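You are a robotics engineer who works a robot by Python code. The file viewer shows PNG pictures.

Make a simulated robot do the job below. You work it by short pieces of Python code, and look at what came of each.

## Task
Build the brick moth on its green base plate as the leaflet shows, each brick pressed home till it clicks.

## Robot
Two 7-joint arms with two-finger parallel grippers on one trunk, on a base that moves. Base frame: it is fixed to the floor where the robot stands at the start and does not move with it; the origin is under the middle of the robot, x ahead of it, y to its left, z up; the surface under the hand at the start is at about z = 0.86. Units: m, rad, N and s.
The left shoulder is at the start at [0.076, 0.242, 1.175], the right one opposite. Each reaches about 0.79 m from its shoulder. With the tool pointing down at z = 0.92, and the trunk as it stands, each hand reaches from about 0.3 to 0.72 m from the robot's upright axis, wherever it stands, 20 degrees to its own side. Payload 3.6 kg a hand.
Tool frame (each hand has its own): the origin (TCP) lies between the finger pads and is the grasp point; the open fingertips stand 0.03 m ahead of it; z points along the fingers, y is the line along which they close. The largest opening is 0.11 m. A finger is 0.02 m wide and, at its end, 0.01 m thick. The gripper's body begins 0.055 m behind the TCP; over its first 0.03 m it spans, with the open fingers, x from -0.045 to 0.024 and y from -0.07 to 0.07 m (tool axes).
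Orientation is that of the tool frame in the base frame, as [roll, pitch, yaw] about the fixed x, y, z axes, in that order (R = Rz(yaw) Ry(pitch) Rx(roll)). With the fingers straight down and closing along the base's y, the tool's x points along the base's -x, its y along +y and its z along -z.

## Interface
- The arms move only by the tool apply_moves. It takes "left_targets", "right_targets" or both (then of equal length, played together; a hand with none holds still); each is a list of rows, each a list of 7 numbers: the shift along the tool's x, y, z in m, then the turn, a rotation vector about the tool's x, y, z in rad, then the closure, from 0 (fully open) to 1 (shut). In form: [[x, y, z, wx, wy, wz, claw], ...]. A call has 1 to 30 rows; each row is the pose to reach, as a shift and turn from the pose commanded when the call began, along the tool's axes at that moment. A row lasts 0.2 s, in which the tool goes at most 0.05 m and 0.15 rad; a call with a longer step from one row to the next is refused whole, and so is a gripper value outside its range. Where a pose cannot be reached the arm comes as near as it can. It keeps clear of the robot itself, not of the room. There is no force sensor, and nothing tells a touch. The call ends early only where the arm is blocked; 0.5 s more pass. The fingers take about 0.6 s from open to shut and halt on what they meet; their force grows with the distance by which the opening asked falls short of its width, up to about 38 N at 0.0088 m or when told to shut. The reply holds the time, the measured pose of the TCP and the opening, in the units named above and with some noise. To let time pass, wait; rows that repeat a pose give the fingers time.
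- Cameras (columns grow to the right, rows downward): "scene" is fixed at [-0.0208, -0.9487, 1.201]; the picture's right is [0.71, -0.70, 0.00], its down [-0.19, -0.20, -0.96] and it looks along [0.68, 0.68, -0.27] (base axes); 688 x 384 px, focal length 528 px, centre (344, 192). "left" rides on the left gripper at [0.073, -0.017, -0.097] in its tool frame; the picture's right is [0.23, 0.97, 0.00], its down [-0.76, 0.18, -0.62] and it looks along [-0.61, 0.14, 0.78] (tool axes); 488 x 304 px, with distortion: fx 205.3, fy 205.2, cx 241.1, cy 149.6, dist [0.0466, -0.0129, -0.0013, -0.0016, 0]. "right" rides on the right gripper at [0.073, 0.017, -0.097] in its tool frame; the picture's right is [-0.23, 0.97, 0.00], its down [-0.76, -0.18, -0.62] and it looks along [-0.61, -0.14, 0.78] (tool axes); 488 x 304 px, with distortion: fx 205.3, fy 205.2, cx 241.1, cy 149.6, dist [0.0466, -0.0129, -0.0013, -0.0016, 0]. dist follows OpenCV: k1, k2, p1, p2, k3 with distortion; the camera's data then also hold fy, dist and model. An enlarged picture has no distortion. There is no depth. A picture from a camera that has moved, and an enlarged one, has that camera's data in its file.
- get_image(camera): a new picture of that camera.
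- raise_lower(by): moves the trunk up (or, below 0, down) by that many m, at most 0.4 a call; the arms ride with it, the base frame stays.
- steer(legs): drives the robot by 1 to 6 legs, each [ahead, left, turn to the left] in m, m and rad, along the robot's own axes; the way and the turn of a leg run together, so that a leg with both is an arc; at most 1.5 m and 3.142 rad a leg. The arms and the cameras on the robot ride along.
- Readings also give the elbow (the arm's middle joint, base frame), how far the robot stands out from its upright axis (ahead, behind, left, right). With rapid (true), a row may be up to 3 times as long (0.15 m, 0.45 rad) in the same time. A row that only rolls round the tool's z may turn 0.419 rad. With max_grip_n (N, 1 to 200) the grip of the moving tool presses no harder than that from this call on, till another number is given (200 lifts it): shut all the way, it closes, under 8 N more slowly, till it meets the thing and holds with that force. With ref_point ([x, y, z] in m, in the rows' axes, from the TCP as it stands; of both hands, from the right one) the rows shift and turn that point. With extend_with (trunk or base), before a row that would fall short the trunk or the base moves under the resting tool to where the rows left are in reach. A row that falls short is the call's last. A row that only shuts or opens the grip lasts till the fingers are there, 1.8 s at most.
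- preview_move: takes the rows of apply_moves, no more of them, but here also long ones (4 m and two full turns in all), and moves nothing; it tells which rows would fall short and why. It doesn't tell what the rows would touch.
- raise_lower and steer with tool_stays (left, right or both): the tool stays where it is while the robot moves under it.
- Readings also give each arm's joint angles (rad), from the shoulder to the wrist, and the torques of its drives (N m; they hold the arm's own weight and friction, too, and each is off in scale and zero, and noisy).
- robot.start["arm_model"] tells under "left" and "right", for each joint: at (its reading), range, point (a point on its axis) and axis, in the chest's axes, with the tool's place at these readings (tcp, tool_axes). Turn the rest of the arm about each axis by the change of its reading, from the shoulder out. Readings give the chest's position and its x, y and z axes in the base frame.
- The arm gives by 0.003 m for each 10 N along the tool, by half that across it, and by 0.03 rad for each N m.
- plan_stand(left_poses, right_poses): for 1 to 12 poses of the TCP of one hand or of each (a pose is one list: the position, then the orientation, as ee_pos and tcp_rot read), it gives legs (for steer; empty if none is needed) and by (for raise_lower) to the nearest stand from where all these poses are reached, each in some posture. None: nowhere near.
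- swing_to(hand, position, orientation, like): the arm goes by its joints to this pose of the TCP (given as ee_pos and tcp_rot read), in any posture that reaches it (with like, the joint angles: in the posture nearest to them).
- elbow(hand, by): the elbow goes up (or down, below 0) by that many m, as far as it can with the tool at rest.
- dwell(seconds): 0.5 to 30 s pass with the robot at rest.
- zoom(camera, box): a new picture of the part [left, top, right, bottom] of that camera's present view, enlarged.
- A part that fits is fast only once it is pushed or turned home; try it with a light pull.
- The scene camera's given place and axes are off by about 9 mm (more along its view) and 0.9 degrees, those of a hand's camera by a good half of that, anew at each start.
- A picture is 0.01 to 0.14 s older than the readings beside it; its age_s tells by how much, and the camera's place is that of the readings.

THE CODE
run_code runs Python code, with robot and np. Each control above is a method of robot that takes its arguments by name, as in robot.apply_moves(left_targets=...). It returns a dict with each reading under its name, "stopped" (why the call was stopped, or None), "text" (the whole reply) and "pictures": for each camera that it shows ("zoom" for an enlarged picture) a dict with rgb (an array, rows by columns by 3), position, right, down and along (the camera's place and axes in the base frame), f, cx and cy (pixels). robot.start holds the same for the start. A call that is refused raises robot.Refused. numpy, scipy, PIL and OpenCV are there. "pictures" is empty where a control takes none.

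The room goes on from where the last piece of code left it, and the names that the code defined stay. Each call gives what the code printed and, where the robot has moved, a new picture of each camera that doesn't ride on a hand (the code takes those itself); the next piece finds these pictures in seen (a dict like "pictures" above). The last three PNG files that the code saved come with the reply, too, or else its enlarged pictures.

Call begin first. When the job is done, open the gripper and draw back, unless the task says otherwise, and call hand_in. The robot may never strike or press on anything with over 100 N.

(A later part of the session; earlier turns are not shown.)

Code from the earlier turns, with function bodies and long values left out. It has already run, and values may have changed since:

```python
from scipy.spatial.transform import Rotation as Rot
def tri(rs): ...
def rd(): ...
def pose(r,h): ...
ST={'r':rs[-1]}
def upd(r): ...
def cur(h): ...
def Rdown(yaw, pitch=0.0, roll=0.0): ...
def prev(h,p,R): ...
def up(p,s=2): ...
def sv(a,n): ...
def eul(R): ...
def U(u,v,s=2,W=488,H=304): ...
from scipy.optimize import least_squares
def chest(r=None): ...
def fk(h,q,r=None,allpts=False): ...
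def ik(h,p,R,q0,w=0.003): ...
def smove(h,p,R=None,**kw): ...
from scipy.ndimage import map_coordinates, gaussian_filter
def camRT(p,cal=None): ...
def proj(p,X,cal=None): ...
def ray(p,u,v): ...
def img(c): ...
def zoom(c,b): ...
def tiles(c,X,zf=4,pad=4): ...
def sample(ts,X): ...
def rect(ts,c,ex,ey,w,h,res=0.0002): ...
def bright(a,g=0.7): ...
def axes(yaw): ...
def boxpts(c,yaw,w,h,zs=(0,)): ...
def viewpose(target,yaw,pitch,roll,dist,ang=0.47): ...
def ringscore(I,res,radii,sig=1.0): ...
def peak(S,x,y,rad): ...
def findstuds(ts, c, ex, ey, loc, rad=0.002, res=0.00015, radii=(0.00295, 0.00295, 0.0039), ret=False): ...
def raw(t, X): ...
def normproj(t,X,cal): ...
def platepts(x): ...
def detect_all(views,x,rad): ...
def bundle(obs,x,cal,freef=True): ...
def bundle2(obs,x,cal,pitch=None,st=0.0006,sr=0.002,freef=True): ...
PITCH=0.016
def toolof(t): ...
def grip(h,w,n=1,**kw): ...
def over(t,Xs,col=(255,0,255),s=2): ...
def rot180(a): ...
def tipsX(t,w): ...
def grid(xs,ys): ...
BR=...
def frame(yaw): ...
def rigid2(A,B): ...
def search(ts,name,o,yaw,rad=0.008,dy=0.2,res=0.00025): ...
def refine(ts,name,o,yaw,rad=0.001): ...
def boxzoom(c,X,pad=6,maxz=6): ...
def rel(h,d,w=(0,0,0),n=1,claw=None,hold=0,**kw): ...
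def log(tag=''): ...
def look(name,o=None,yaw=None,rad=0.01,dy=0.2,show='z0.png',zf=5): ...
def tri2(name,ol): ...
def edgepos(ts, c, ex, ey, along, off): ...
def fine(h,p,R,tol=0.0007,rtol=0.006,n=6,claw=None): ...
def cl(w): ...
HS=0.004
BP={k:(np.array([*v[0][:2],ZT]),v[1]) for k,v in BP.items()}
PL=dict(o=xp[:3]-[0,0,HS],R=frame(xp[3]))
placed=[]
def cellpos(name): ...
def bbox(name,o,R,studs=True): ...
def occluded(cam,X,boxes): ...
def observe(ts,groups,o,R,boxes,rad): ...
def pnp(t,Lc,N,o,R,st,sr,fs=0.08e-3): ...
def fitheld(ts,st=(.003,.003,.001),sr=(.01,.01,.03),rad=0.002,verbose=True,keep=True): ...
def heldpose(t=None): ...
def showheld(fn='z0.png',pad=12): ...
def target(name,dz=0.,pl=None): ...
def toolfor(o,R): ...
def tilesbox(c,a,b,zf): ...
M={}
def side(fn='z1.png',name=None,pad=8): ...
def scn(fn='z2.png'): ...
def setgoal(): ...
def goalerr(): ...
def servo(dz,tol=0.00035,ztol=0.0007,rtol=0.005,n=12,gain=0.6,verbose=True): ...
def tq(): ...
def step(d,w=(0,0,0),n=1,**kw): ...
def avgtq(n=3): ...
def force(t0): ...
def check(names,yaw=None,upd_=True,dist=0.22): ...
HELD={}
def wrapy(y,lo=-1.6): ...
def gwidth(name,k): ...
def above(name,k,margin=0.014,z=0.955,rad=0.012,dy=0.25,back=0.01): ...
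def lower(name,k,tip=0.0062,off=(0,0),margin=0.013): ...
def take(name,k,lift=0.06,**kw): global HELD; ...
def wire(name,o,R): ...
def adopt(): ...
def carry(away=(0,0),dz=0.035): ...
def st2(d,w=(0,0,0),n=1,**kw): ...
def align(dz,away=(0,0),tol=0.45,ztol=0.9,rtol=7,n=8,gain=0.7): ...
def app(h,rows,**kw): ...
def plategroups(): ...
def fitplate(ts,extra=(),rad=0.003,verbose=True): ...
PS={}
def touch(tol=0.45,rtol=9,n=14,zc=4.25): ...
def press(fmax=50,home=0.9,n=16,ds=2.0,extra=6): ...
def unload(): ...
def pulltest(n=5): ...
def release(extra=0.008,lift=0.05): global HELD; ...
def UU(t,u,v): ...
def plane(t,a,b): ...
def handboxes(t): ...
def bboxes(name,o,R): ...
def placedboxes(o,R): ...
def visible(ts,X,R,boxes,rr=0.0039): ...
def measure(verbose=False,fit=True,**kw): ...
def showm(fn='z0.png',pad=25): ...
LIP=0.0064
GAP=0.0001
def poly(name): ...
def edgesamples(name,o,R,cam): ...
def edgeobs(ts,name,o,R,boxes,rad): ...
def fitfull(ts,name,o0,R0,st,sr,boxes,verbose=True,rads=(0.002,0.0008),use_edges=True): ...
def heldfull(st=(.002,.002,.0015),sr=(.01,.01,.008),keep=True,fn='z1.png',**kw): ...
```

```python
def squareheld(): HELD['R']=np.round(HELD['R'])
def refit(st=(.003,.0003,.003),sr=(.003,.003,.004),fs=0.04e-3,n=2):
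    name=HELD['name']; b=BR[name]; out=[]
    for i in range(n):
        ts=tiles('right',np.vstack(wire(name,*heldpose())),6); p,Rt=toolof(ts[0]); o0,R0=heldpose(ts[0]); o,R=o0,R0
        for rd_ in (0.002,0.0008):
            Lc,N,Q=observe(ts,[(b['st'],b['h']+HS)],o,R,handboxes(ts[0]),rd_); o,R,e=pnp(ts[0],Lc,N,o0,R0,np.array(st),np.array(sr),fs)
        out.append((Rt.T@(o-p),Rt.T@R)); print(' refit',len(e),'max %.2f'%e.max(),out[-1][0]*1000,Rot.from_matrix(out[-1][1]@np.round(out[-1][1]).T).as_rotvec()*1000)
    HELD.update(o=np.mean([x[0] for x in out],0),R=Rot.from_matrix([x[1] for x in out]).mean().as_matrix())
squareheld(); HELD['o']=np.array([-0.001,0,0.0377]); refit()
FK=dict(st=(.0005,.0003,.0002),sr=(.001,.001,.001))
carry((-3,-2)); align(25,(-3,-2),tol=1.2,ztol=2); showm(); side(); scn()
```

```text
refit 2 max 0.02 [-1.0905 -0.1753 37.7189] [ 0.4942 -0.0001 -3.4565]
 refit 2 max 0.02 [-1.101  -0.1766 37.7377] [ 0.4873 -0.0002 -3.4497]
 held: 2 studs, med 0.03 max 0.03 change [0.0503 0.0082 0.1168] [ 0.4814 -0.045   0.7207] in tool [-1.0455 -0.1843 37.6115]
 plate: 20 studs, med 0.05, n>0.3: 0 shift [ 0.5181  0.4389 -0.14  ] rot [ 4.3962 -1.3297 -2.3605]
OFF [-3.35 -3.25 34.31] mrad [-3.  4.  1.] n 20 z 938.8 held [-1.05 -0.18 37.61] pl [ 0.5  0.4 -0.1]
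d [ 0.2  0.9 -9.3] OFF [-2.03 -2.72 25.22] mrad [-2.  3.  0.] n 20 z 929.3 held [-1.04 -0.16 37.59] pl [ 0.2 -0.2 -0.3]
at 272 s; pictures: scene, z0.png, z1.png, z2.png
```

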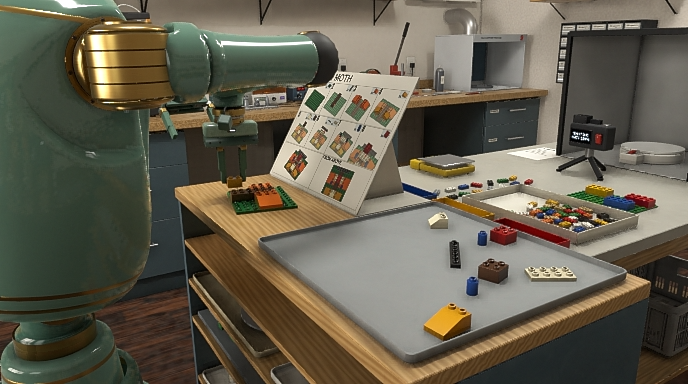

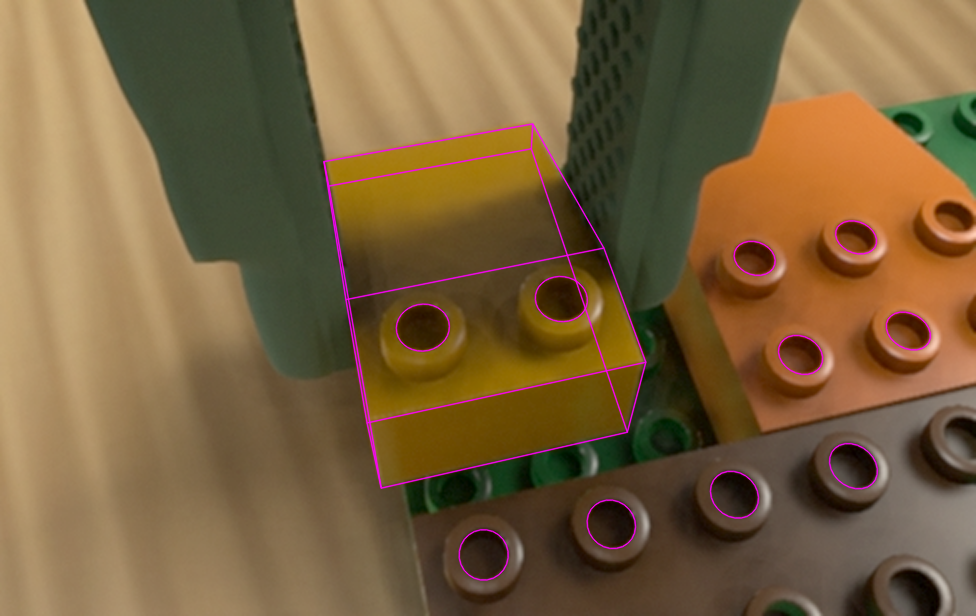

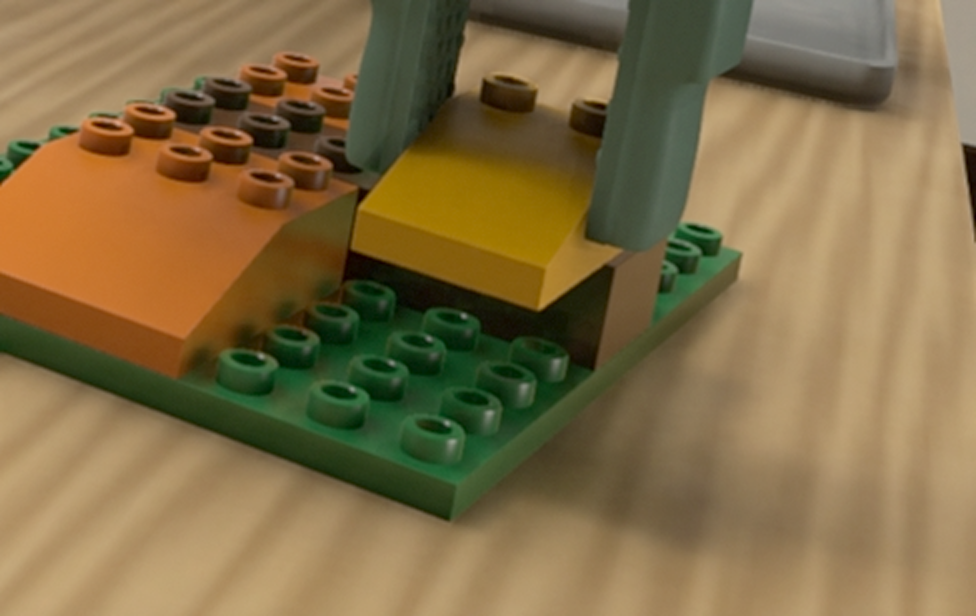

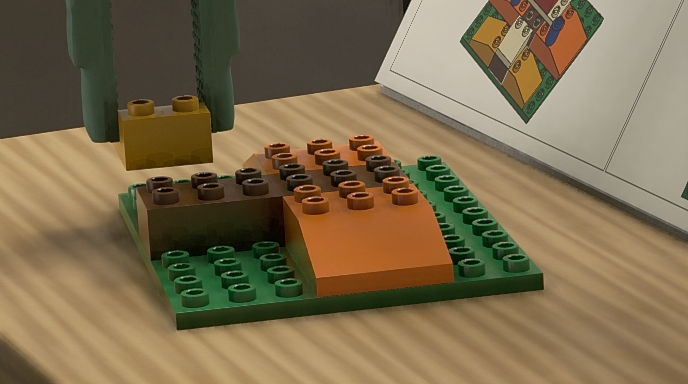

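```python
def tiltfix(w,thr=6,g=0.5): return [(-g*w[i] if abs(w[i])>thr else 0) for i in(0,1)]
def touch(tol=0.4,rtol=10,n=16,zc=4.2,aim=(0,0)):
    PS['T0']=avgtq(3); PS['down']=0
    for i in range(n):
        e=M['e']*1000-[*aim,0]; w=M['w']*1000; ok=np.abs(e[:2]).max()<tol and abs(w[2])<rtol
        if e[2]<zc:
            if ok: print('touch ok, F',np.round(force(PS['T0']),1)); return True
            F=force(PS['T0']); st2([-0.8*e[0],-0.8*e[1],1.5 if F[2]<-3 else 0.7],[*tiltfix(w),-0.6*w[2]])
        else:
            dz=-min(2.0,e[2]-3.3) if np.abs(e[:2]).max()<0.9 else -0.3*max(0,e[2]-5)
            st2([-0.6*e[0],-0.6*e[1],dz],[*tiltfix(w),-0.5*w[2]])
    return False
def press(fmax=50,home=0.7,n=16,ds=2.0,extra=7,lat=1.1):
    Fh=None; zl=None
    for i in range(n):
        e,w=st2([0,0,-ds],[*tiltfix(M['w']*1000,7),0]); PS['down']+=ds; F=force(PS['T0']); print('      F',np.round(F,1))
        if np.abs(e[:2]).max()*1000>lat: print('drifted'); return False
        if e[2]*1000<home:
            if Fh is None: Fh=F[2]
            elif (F[2]<Fh-extra and abs(e[2]-zl)<0.00007) or F[2]<-fmax: return True
        zl=e[2]
        if F[2]<-fmax: return False
    return False
align(9,(-2.5,-1.5),tol=1.2,ztol=1.8); print(align(6,(-0.2,0),tol=0.6,ztol=1.2)); print(touch(aim=(-0.1,0))); showm(); side(); scn()
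```

```text
d [ -0.3   0.9 -16.2] OFF [-2.13 -3.11  9.14] mrad [ 5. -0.  1.] n 17 z 911.7 held [-1.05 -0.16 37.59] pl [-0.6  1.3 -0.1]
d [-0.3  1.1 -0.1] OFF [-2.43 -2.64  8.6 ] mrad [ 5. -0.  0.] n 17 z 911.2 held [-1.04 -0.16 37.58] pl [ 0.1 -1.1 -0. ]
d [ 1.6  2.6 -2.6] OFF [-1.18  0.06  6.26] mrad [-4.  2. -0.] n 17 z 909.8 held [-1.06 -0.16 37.56] pl [-0.2  0.5  1.1]
d [ 0.7 -0.  -0.2] OFF [-0.51  0.2   5.43] mrad [-3.  2.  0.] n 17 z 907.4 held [-1.05 -0.15 37.56] pl [-0.4 -1.3 -0.7]
True
d [ 0.2 -0.1 -2. ] OFF [-0.06 -0.05  3.93] mrad [-4.  4. -1.] n 17 z 908.7 held [-1.01 -0.13 37.54] pl [0.9 1.1 0. ]
touch ok, F [ 0.4  0.1 -3.1]
True
at 277 s; pictures: scene, z0.png, z1.png, z2.png
```

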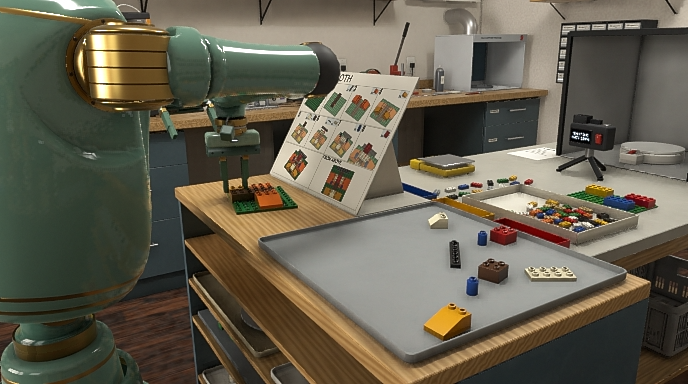

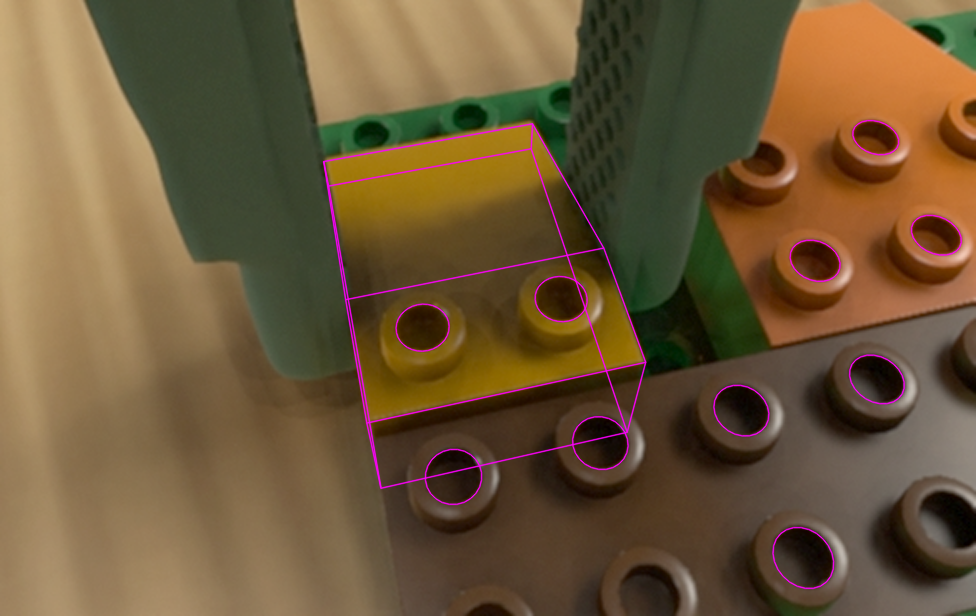

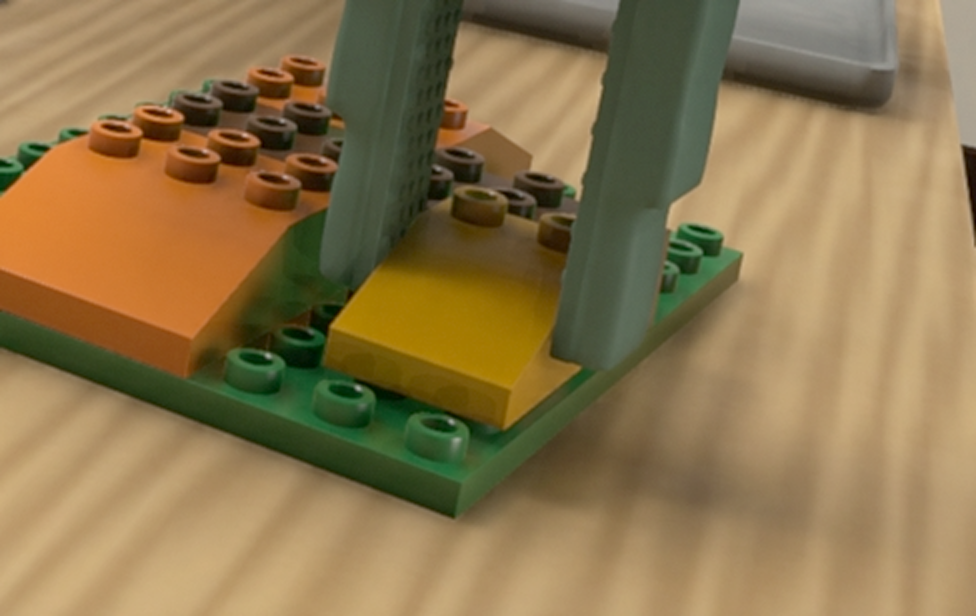

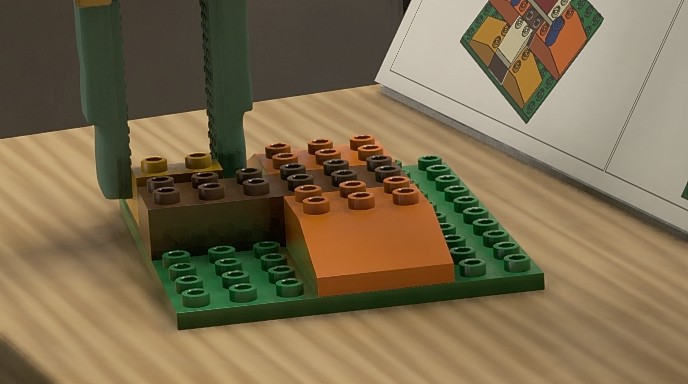

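```python
ok=press(fmax=38); print(ok); side(); scn()
```

```text
d [ 0.  0. -2.] OFF [-0.07 -0.05  3.75] mrad [-2.  5. -1.] n 17 z 908.6 held [-1.03 -0.12 37.54] pl [-0.   0.1  0.1]
      F [ 0.9 -0.  -5.4]
d [ 0.  0. -2.] OFF [-0.07 -0.07  3.59] mrad [-1.  3. -1.] n 17 z 908.4 held [-1.01 -0.14 37.52] pl [-0.6 -0.7  0.4]
      F [ -1.8  -1.4 -10.2]
d [ 0.  0. -2.] OFF [-0.07 -0.05  3.29] mrad [ 1.  2. -2.] n 17 z 906.9 held [-1.01 -0.18 37.53] pl [ 0.  -0.   0.3]
      F [ -3.1  -1.8 -14.9]
d [ 0.  0. -2.] OFF [-0.04 -0.08  0.63] mrad [ 0.  2. -1.] n 17 z 902.6 held [-0.99 -0.15 37.52] pl [-0.6 -0.1 -0.2]
      F [ -4.6  -1.9 -17.8]
d [ 0.  0. -2.] OFF [-0.03 -0.05  0.6 ] mrad [ 2.  4. -2.] n 17 z 902.5 held [-0.99 -0.18 37.5 ] pl [-0.  -0.  -0.2]
      F [ -3.   -2.5 -22.7]
d [ 0.  0. -2.] OFF [-0.03 -0.06  0.63] mrad [ 2.  5. -1.] n 17 z 902.5 held [-0.98 -0.18 37.48] pl [ 0.  -0.  -0.1]
      F [ -1.9  -1.  -27.1]
True
at 280 s; pictures: scene, z1.png, z2.png
```

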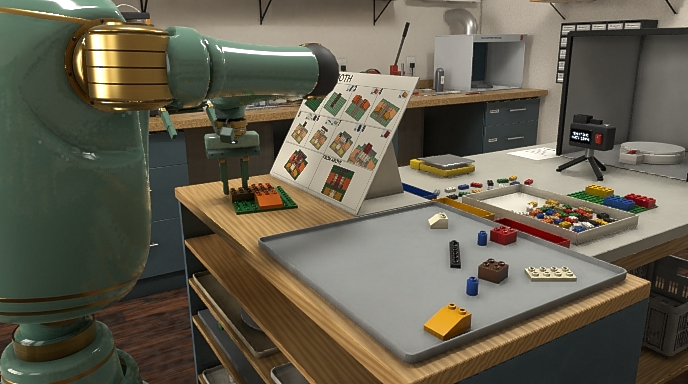

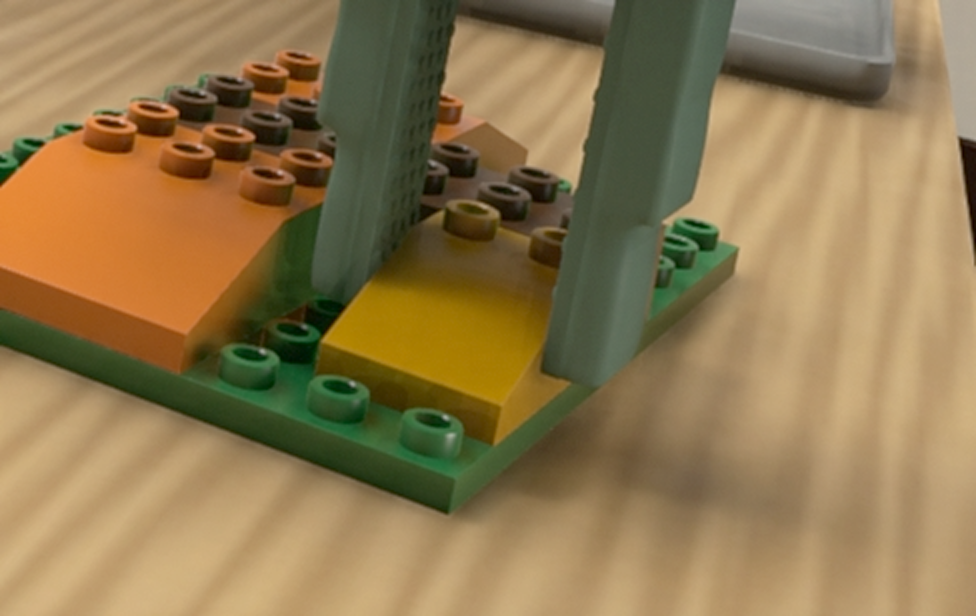

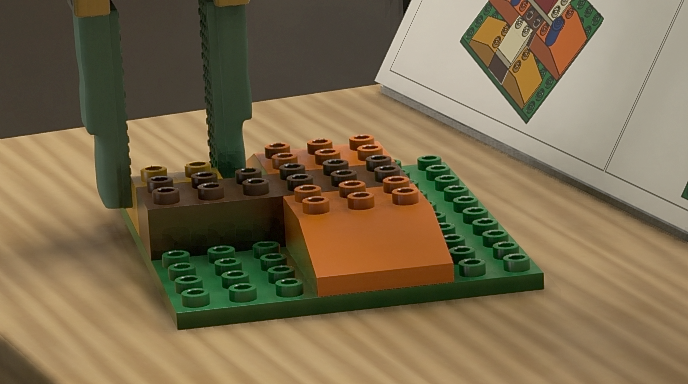

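```python
def check3(names,yaws=(1.13,-0.44),dist=0.21):
    # height of each brick above its nominal seat, from two or more sides
    data={n:[] for n in names}
    for yaw in yaws:
        p,R=viewpose(PL['o']+[0,0,0.015],yaw,0.12,0,dist); smove('right',p,R,quiet=True,claw=0.05); upd(rd())
        ts=tiles('right',PL['o']+np.array([[sx*0.08,sy*0.064,z] for sx in(-1,1) for sy in(-1,1) for z in(0,0.035)])@PL['R'].T,5)
        o,R=fitplate(ts,rad=0.005,verbose=False); M['pl']=(o,R); adopt(); bx=handboxes(ts[0])+placedboxes(o,R)
        for n in names:
            b=BR[n]; ot=o+R@cellpos(n); Lc,N,Q=observe(ts,[(b['st'],b['h']+HS)],ot,R,bx,0.003)
            if len(Lc): data[n].append((ts[0],ot,R,Lc,N))
    for n,d in data.items():
        if not d: print(' ',n,'hidden'); continue
        s=least_squares(lambda z:np.concatenate([((normproj(t,ot+(Lc+z/1000)@R.T,None)-N)*200).ravel() for t,ot,R,Lc,N in d]+[z[:2]*0.03]),np.zeros(3),loss='soft_l1',f_scale=0.1)
        print('  %-7s'%n,[len(x[3]) for x in d],'offset mm',np.round(s.x,2),'resid %.2f'%np.abs(s.fun).max())
    print('plate at',PL['o'],np.arctan2(PL['R'][1,1],PL['R'][0,1])); return ts
unload()
if pulltest(): release(0.0037); ts=check3(placed); side('z1.png','yel2'); scn()
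```

```text
d [0.  0.  6.5] OFF [-0.03 -0.05  0.64] mrad [ 2.  4. -1.] n 17 z 902.6 held [-0.97 -0.18 37.47] pl [-0.  -0.  -0.2]
      F [-0.   0.  -9.2]
d [0.  0.  1.7] OFF [-0.   -0.07  0.66] mrad [ 2.  4. -1.] n 17 z 902.6 held [-0.96 -0.16 37.45] pl [-0.  -0.  -0.2]
      rise 0.0 F [ 1.  -0.1 -2.9]
d [0.  0.  1.7] OFF [-0.02 -0.08  0.63] mrad [ 3.  4. -1.] n 17 z 902.6 held [-0.96 -0.13 37.44] pl [2.3 0.6 0.6]
      rise 0.0 F [ 1.6  0.  -0.4]
d [0.  0.  1.7] OFF [-0.01 -0.09  0.64] mrad [ 2.  4. -1.] n 17 z 905.7 held [-0.95 -0.13 37.42] pl [-1.1  0.6  1.5]
      rise 3.1 F [-0.1 -0.   0.9]
d [ 0.   0.  -4.3] OFF [ 0.01 -0.09  0.64] mrad [ 0.  3. -2.] n 17 z 904.4 held [-0.94 -0.12 37.42] pl [-1.   0.7  1.1]
      rise 1.8 F [ 0.2 -0.5 -4.6]
width 0.0354
  brown6  [12, 12] offset mm [-0.02  0.04  0.15] resid 0.09
  or1     [6, 6] offset mm [ 0.01 -0.01  0.18] resid 0.04
  or2     [6, 6] offset mm [-0.04 -0.03  0.18] resid 0.06
  yel2    [2, 2] offset mm [-0.    0.02  0.29] resid 0.06
plate at [ 0.6045 -0.0248  0.8657] -0.4285666436664098
at 291 s; pictures: scene, z1.png, z2.png
```

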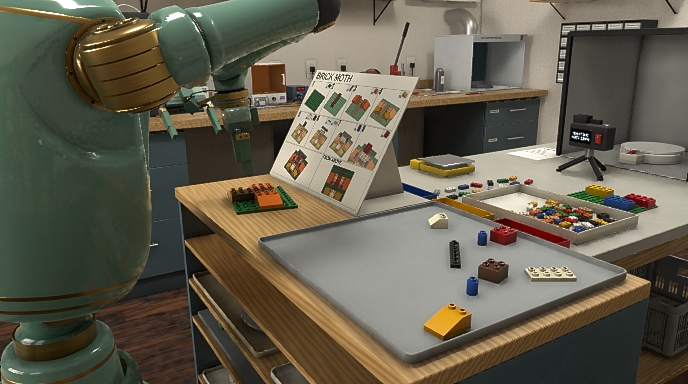

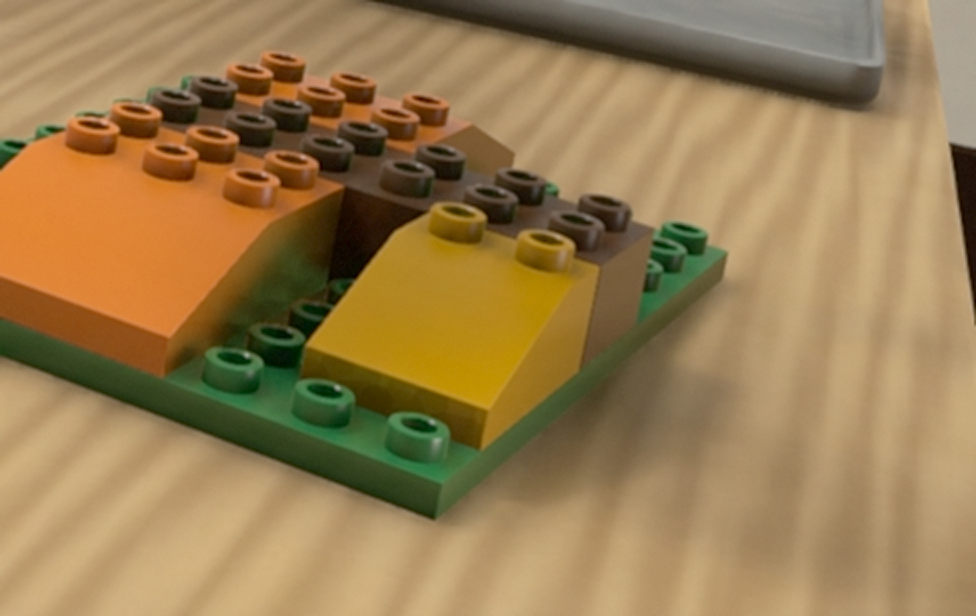

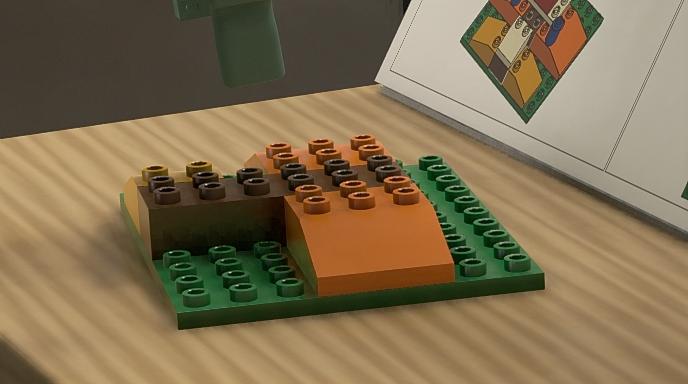

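```python
smove('right',[0.55,-0.3,1.0],Rdown(-0.2),quiet=True)
above('yel1',1)
o,yw=BP['yel1']; R=frame(yw)
t=boxzoom('right',np.vstack(wire('yel1',o,R)),32)
F_=[o+np.array([[-.01,s*.021,z],[.01,s*.021,z],[.01,s*.033,z],[-.01,s*.033,z],[-.01,s*.021,z]])@R.T for s in(-1,1) for z in (0.007,)]
sv(rot180(over(t,wire('yel1',o,R)+F_)),'z0.png')
z=zoom('scene',[405,285,520,365]); sv(z['rgb'],'z2.png')
```

```text
right at [ 0.5507 -0.303   1.0041] err mm [ 0.7 -3.   4.1] rot err [ 0.0035 -0.0058 -0.0016] w 0.1048 t 293.3
yel1 2 studs, resid mm 0.02 scale 1.0021 q 0.48
yel1 [ 441.3666 -632.3049  864.    ] -1.6848252734289195
at 297 s; pictures: scene, z0.png, z2.png
```

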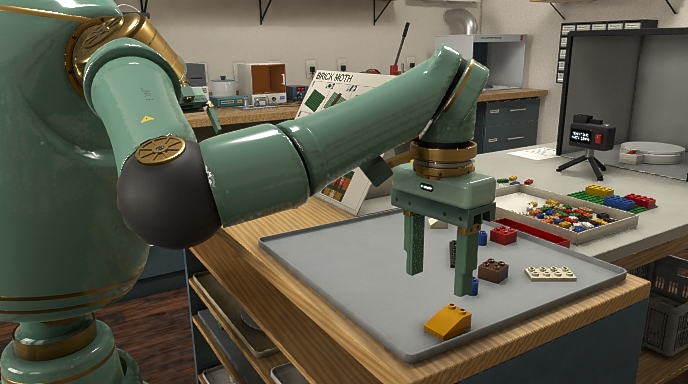

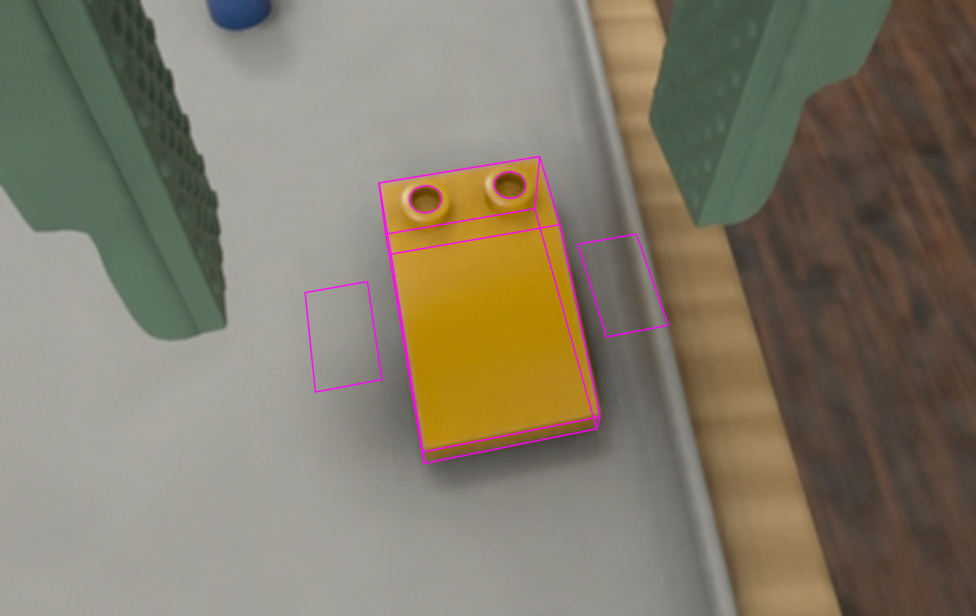

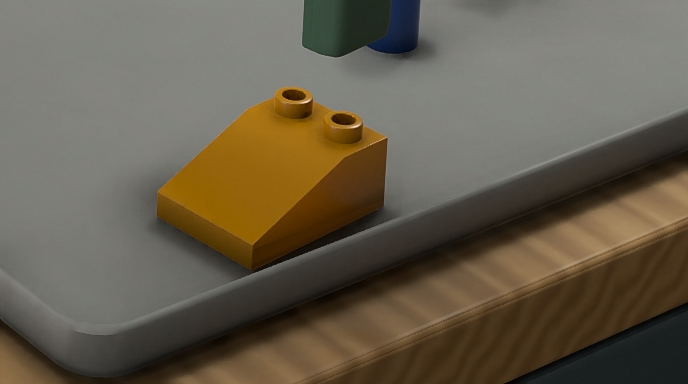

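```python
print(ST['r']['right_elbow'],ST['r']['right_joint angles'])
def elbowup(z=1.17):
    e=ST['r']['right_elbow'][2]
    if abs(e-z)>0.05:
        r=upd(robot.elbow(hand='right',by=float(z-e))); print('elbow',r['right_elbow'],r['right_joint angles'],r['stopped'])
elbowup(); upd(rd())
lower('yel1',1,tip=0.0075,off=(0,-0.0015),margin=0.0095)
z=zoom('scene',[405,285,520,365]); sv(z['rgb'],'z2.png'); print(ST['r']['right_elbow'])
```

```text
[0.1603, -0.5479, 1.0694] [2.402, 2.124, -1.963, 1.883, 2.185, -2.356, 0.791]
elbow [0.1504, -0.5614, 1.1616] [1.738, 2.044, -1.639, 1.883, 2.124, -1.826, 0.534] None
yel1 2 studs, resid mm 0.04 scale 0.9948 q 0.49
yel1 [ 441.4523 -631.4035  864.    ] -1.6862966230836804
fine 2 err mm [-1.123   0.1132  0.8   ] rot [ 0.0063 -0.0027 -0.0006]
fine 4 err mm [ 0.477  -0.7868  0.5   ] rot [ 0.0032  0.0047 -0.0066]
yel1 2 studs, resid mm 0.04 scale 1.0055 q 0.51
yel1 [ 442.783  -632.3636  864.    ] -1.684319007986433
brick in tool [-1.0682 -1.6679 37.9909]
[0.1689, -0.5671, 1.162]
at 306 s; pictures: scene, z0.png, z2.png
```

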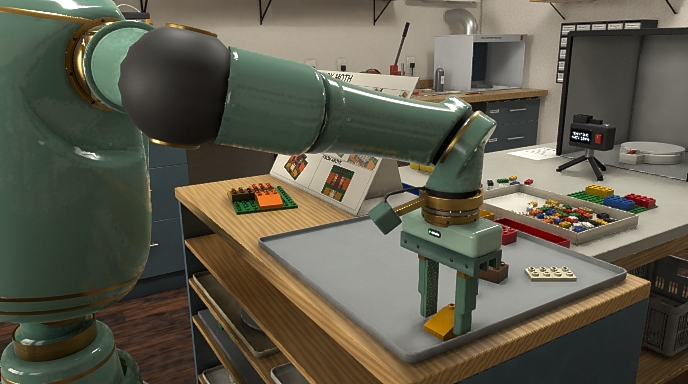

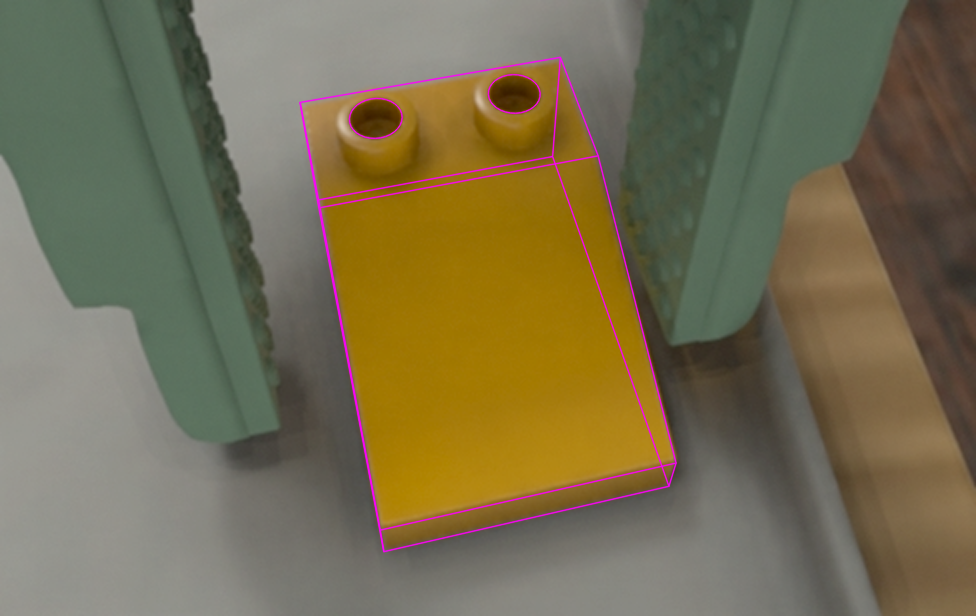

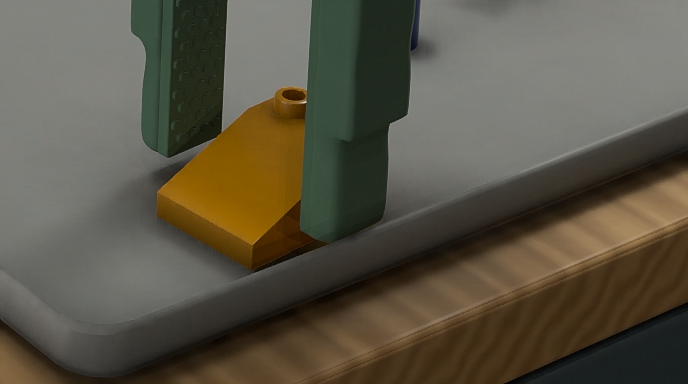

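```python
take('yel1',1); squareheld(); refit()
assert abs(ST['r']['right_gripper_width']-0.0305)<0.002
carry((3,-2)); print(ST['r']['right_elbow'],ST['r']['right_joint angles']); align(25,(3,-2),tol=1.2,ztol=2); showm(); side(); scn()
```

```text
width 0.0305
width 0.0305
 held: 2 studs, med 0.01 max 0.01 change [0.2894 0.0228 0.182 ] [-0.4708  0.234  -0.6833] in tool [-0.7778 -0.0224 37.8104]
 refit 2 max 0.00 [-0.6014  0.0086 37.6732] [ 0.224  -0.0063 -0.3834]
 refit 2 max 0.00 [-0.5916  0.008  37.6624] [ 0.2478 -0.0067 -0.4328]
right at [ 0.5585 -0.2494  0.9865] err mm [-1.5  0.6 -3.5] rot err [-0.0016 -0.0002  0.002 ] w 0.0305 t 311.9
 held: 2 studs, med 0.03 max 0.04 change [-0.0557  0.0962 -0.0737] [ 0.0373 -0.1581  0.3732] in tool [-0.6523 -0.0879 37.7414]
 plate: 17 studs, med 0.08, n>0.3: 0 shift [-0.6245  2.1374  1.2955] rot [ 2.5918 -3.5661 -0.7964]
OFF [ 5.21 -2.64 36.12] mrad [-7.  5. -4.] n 17 z 939.7 held [-0.65 -0.09 37.74] pl [-0.6  2.1  1.3]
[0.5587, -0.3345, 1.1214] [1.56, 0.351, -1.538, 2.046, 2.07, -1.977, 1.236]
d [ -1.5   0.5 -11.1] OFF [ 3.27 -2.74 26.17] mrad [-8.  2. -4.] n 18 z 929.5 held [-0.65 -0.1  37.74] pl [-1.  -0.4 -1.2]
at 316 s; pictures: scene, z0.png, z1.png, z2.png
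```

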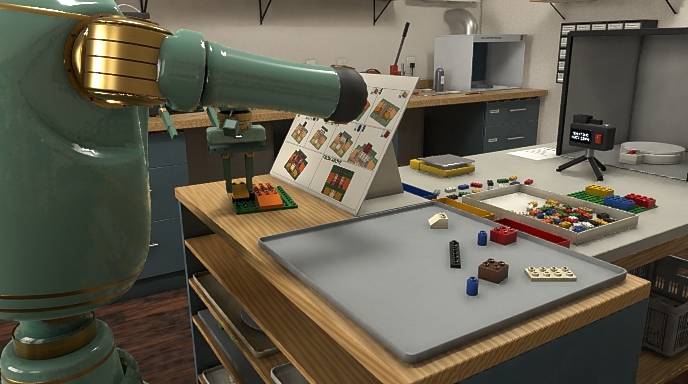

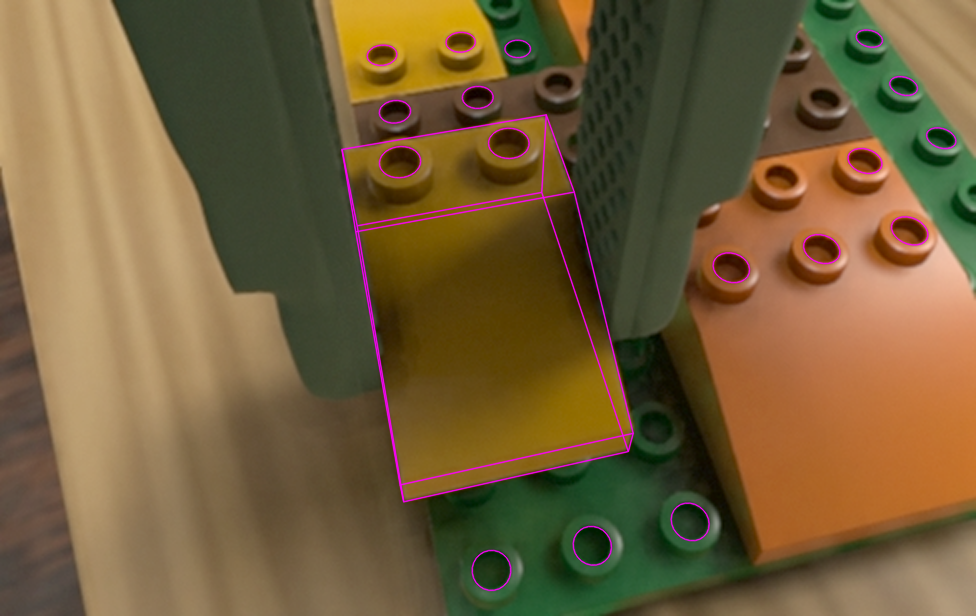

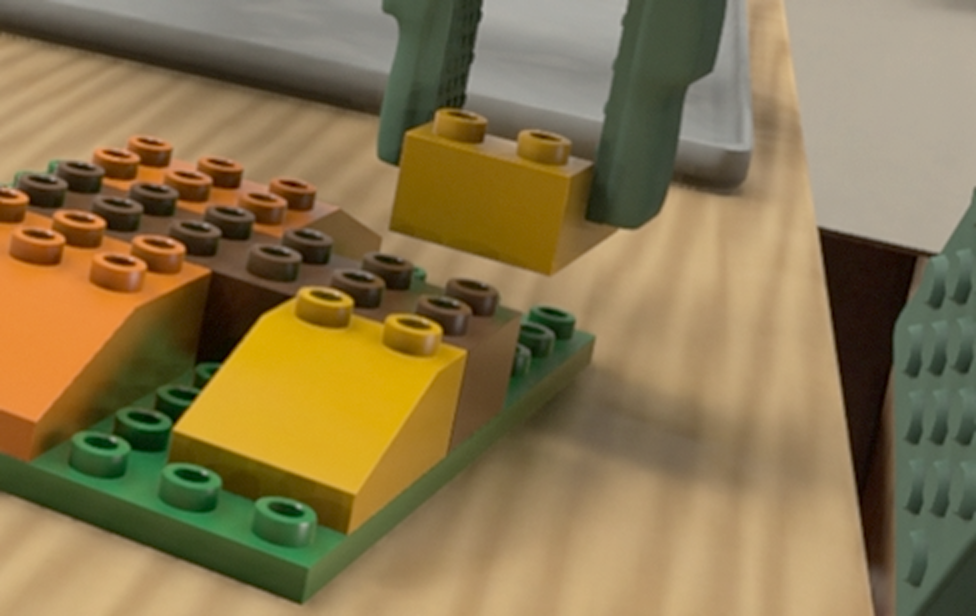

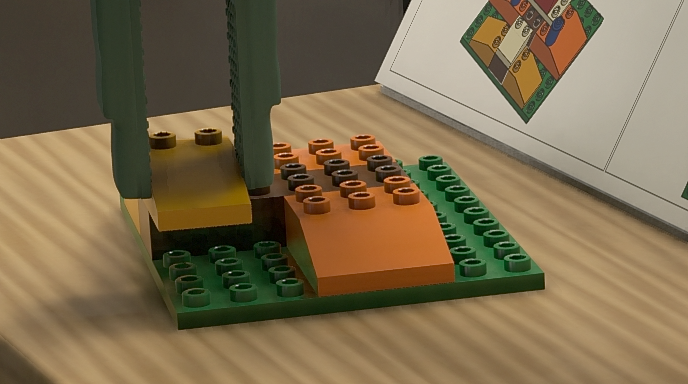

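```python
align(9,(2.5,-1.5),tol=1.2,ztol=1.8); print(align(6,(0.2,0),tol=0.6,ztol=1.2))
ok=touch(aim=(0.0,0))
if ok: ok=press(fmax=38,home=0.9)
print(ok); showm(); side(); scn()
```

```text
d [ -0.5   0.9 -17.2] OFF [ 2.39 -3.05  7.98] mrad [-3. -3.  2.] n 14 z 911.6 held [-0.64 -0.1  37.74] pl [-0.3 -0.4 -0.6]
d [0.1 1.1 0.7] OFF [ 1.94 -1.53  8.91] mrad [-3. -3.  2.] n 14 z 913.3 held [-0.64 -0.12 37.74] pl [ 0.3  1.2 -0.7]
d [-1.2  1.1 -2.9] OFF [ 0.48 -0.37  5.67] mrad [-4. -4.  3.] n 14 z 910.3 held [-0.64 -0.13 37.74] pl [-0.1 -0.9 -0.1]
True
d [-0.3  0.2 -2. ] OFF [ 0.17 -0.05  4.18] mrad [-3. -4. -6.] n 15 z 908.4 held [-0.66 -0.12 37.76] pl [ 0.5 -0.9  0.1]
touch ok, F [-0.  -0.8 -0.9]
d [ 0.  0. -2.] OFF [ 0.15 -0.04  3.77] mrad [-3. -5. -6.] n 15 z 908.1 held [-0.67 -0.11 37.77] pl [-0.  -0.2  0.1]
      F [-1.4  0.1 -4.6]
d [ 0.  0. -2.] OFF [ 0.17 -0.04  3.53] mrad [-2. -2. -6.] n 15 z 908.1 held [-0.67 -0.11 37.77] pl [-0.6  0.2  0.1]
      F [  0.1  -1.2 -10.3]
d [ 0.  0. -2.] OFF [ 0.13 -0.04  3.26] mrad [-2. -3. -5.] n 15 z 907.9 held [-0.67 -0.12 37.77] pl [-0.  -0.   0.1]
      F [ -2.6  -1.  -15.5]
d [ 0.  0. -2.] OFF [ 0.16 -0.06  1.59] mrad [-3. -4. -5.] n 14 z 904.7 held [-0.67 -0.12 37.77] pl [ 0.8 -0.5 -0.6]
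      F [ -1.9  -1.4 -15.8]
d [ 0.  0. -2.] OFF [ 0.17 -0.07  0.59] mrad [-0. -4. -5.] n 14 z 904.6 held [-0.67 -0.11 37.78] pl [-0.2 -0.1  0.4]
      F [ -1.8  -1.5 -19.2]
d [ 0.  0. -2.] OFF [ 0.16 -0.06  0.56] mrad [ 2. -4. -5.] n 14 z 904.6 held [-0.67 -0.12 37.78] pl [ 0.  -0.   0.4]
      F [ -1.9  -1.2 -25.5]
d [ 0.  0. -2.] OFF [ 0.12 -0.06  0.45] mrad [ 2. -4. -5.] n 14 z 904.6 held [-0.67 -0.09 37.78] pl [0.  0.  0.4]
      F [ -4.5  -1.3 -31. ]
d [ 0.  0. -2.] OFF [ 0.15 -0.06  0.46] mrad [ 2. -4. -5.] n 14 z 904.5 held [-0.68 -0.12 37.79] pl [-0.  -0.1  0.4]
      F [ -3.5  -1.6 -34.4]
True
at 324 s; pictures: scene, z0.png, z1.png, z2.png
```

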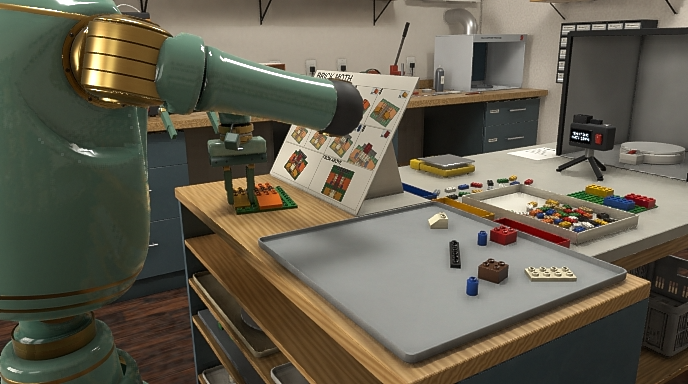

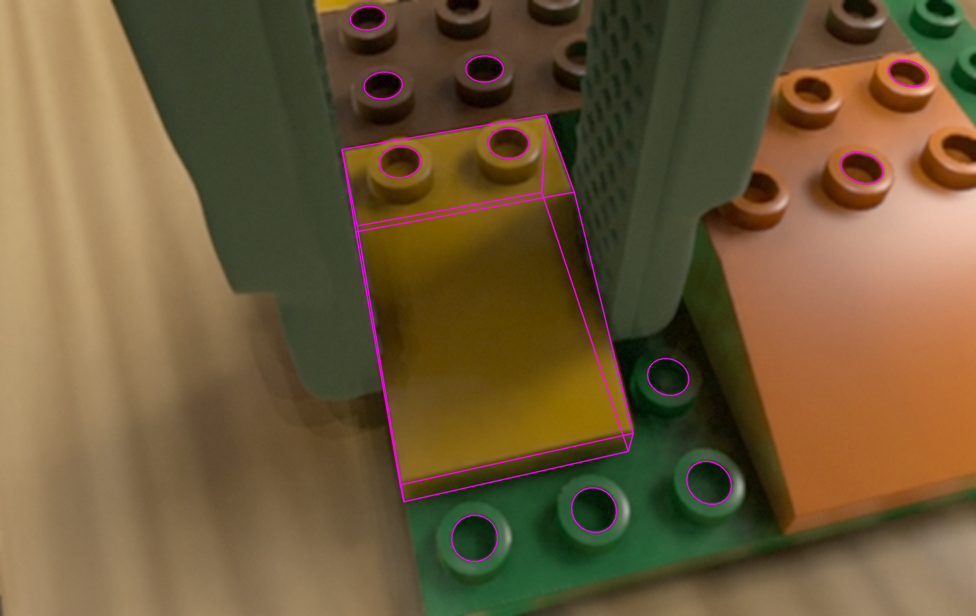

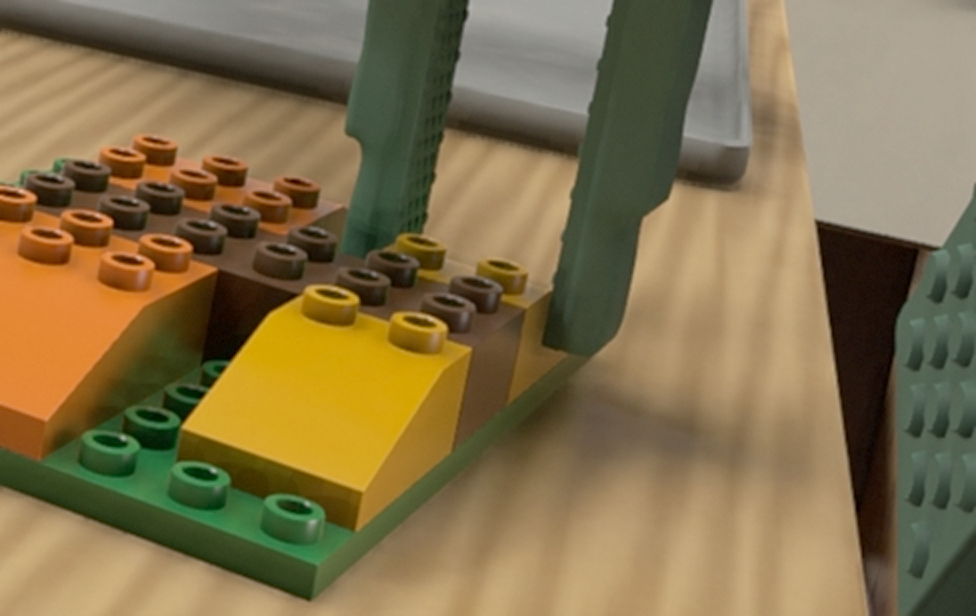

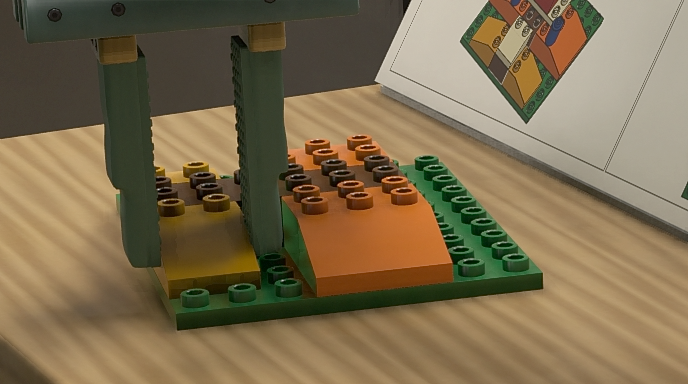

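```python
unload()
if pulltest():
    release(0.0037); ts=check3(placed); scn()
    smove('right',[0.57,-0.3,1.0],Rdown(-0.5),quiet=True); elbowup()
    above('cslope',0); print(ST['r']['right_elbow'],ST['r']['right_joint angles'])
```

```text
d [ 0.   0.  10.5] OFF [ 0.11 -0.06  0.44] mrad [ 2. -4. -5.] n 14 z 904.6 held [-0.68 -0.09 37.79] pl [ 0.  -0.   0.4]
      F [-0.5 -1.1 -9.4]
d [0.  0.  1.7] OFF [ 0.12 -0.06  0.47] mrad [ 2. -5. -5.] n 14 z 904.6 held [-0.69 -0.12 37.79] pl [ 0.  -0.   0.4]
      rise 0.0 F [ 0.2 -0.7 -3.9]
d [0.  0.  1.7] OFF [ 0.14 -0.07  0.47] mrad [ 1. -5. -5.] n 14 z 905.1 held [-0.68 -0.11 37.78] pl [0.6 0.  1.2]
      rise 0.5 F [ 0.5 -0.2  0.5]
d [0.  0.  1.7] OFF [ 0.13 -0.08  0.5 ] mrad [ 1. -4. -5.] n 13 z 906.2 held [-0.69 -0.12 37.78] pl [0.3 0.  3.2]
      rise 1.6 F [-0.2  0.1  1.5]
d [0.  0.  1.7] OFF [ 0.15 -0.11  0.65] mrad [-1. -3. -5.] n 8 z 907.7 held [-0.7  -0.14 37.78] pl [-1.1 -0.2  2.8]
      rise 3.1 F [-0.1  0.   1.4]
d [ 0.   0.  -4.3] OFF [ 0.11 -0.05  0.47] mrad [-0. -5. -5.] n 14 z 904.3 held [-0.73 -0.13 37.79] pl [-0.4  0.6  2. ]
      rise -0.3 F [-0.1 -0.5  0.4]
width 0.0355
  brown6  [12, 12] offset mm [-0.02  0.03  0.18] resid 0.12
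  or1     [6, 6] offset mm [ 0.02 -0.03  0.19] resid 0.03
  or2     [6, 6] offset mm [-0.02 -0.04  0.22] resid 0.06
  yel2    [2, 2] offset mm [-0.    0.02  0.31] resid 0.05
  yel1    [2, 2] offset mm [0.03 0.07 0.39] resid 0.06
plate at [ 0.6053 -0.0241  0.8657] -0.4184091658421548
right at [ 0.7159 -0.3953  0.977 ] err mm [0.8671 2.5264 2.    ] rot err [-0.0046  0.0033 -0.0026] w 0.0619 t 339.7
cslope 2 studs, resid mm 0.04 scale 0.9947 q 0.48
cslope [ 732.617  -405.3274  864.    ] -0.7814693546966539
[0.4478, -0.5108, 1.1705] [1.716, 1.037, -1.639, 1.504, 2.126, -1.791, 1.864]
at 341 s; pictures: scene, z2.png, z0.png
```

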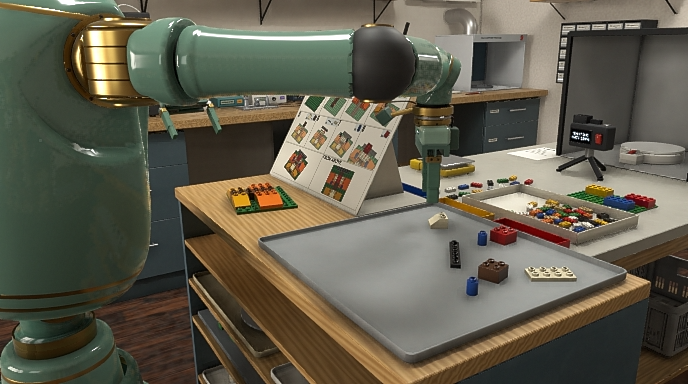

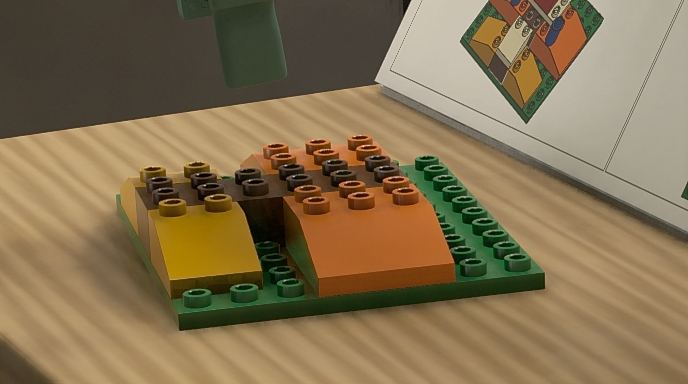

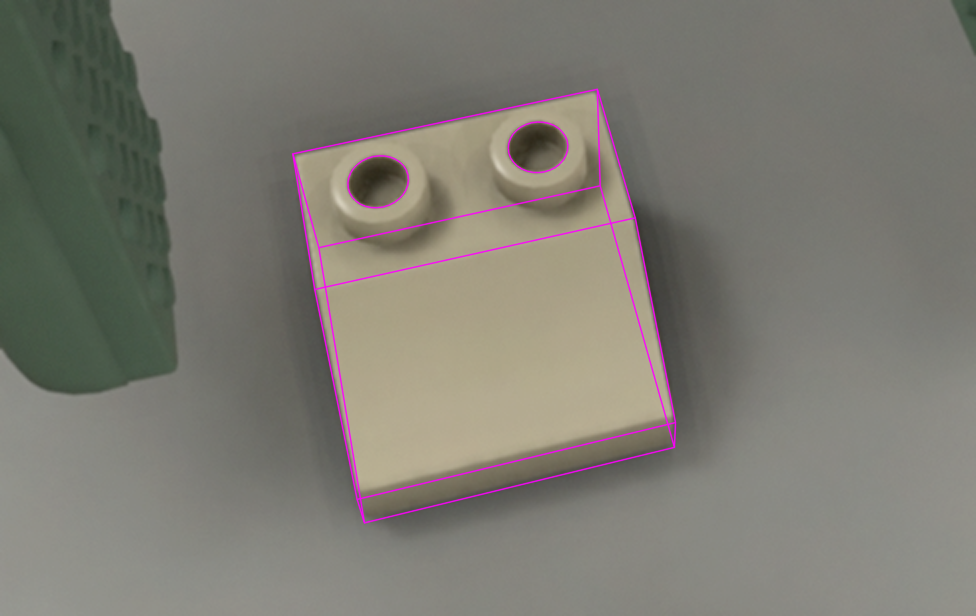

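```python
lower('cslope',0,tip=0.007); take('cslope',0); squareheld(); refit()
assert abs(ST['r']['right_gripper_width']-0.0305)<0.002
carry((0,0),dz=0.025); print(ST['r']['right_elbow'],ST['r']['right_joint angles']); align(8,(0,0),tol=0.8,ztol=1.5); showm(); side(); scn()
```

```text
cslope 2 studs, resid mm 0.01 scale 1.0011 q 0.54
cslope [ 731.5497 -406.0971  864.    ] -0.7790264165585048
fine 2 err mm [-0.3497 -0.0029 -1.3   ] rot [ 0.001   0.0032 -0.0041]
fine 1 err mm [-0.5497 -0.6029  0.4   ] rot [-0.0011 -0.0003 -0.0011]
cslope 2 studs, resid mm 0.01 scale 1.0019 q 0.51
cslope [ 733.5345 -406.462   864.    ] -0.7789396236669088
brick in tool [-1.592   1.978  37.4004]
width 0.0303
width 0.0303
 held: 2 studs, med 0.14 max 0.20 change [ 0.3031 -0.9015 -1.4903] [ 4.6099 -2.6654  1.9607] in tool [-0.689  -0.3022 38.8901]
 refit 2 max 0.17 [-0.4342 -0.2496 38.6172] [ 1.3839 -0.5942 -2.5124]
 refit 2 max 0.17 [-0.4364 -0.2479 38.619 ] [ 1.3916 -0.589  -2.5354]
 held: 2 studs, med 0.13 max 0.19 change [-0.0119 -0.0757  0.183 ] [ 0.4059 -0.4494  0.1647] in tool [-0.3594 -0.2368 38.4352]
 plate: 19 studs, med 0.11, n>0.3: 0 shift [-0.0093  0.3102  0.0477] rot [-1.4181 -0.2355 -1.3643]
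OFF [ 0.05  1.48 25.19] mrad [ 4. -0.  5.] n 19 z 949.3 held [-0.36 -0.24 38.44] pl [-0.   0.3  0. ]
[0.567, -0.2939, 1.1816] [1.772, 0.211, -1.714, 1.871, 2.093, -1.719, 2.634]
d [ -0.   -1.  -17.2] OFF [0.69 1.28 6.15] mrad [4. 2. 5.] n 18 z 929.6 held [-0.31 -0.24 38.4 ] pl [-1.5 -0.9  1.2]
d [-0.5 -0.9  1.3] OFF [0.02 0.98 7.41] mrad [ 3.  1. -4.] n 19 z 931.9 held [-0.28 -0.22 38.35] pl [ 0.1  0.4 -0.5]
d [-0.  -0.7  0.4] OFF [ 0.17 -0.54  8.38] mrad [ 3.  1. -3.] n 18 z 932.8 held [-0.25 -0.24 38.31] pl [0.  0.8 0. ]
at 358 s; pictures: scene, z0.png, z1.png, z2.png
```

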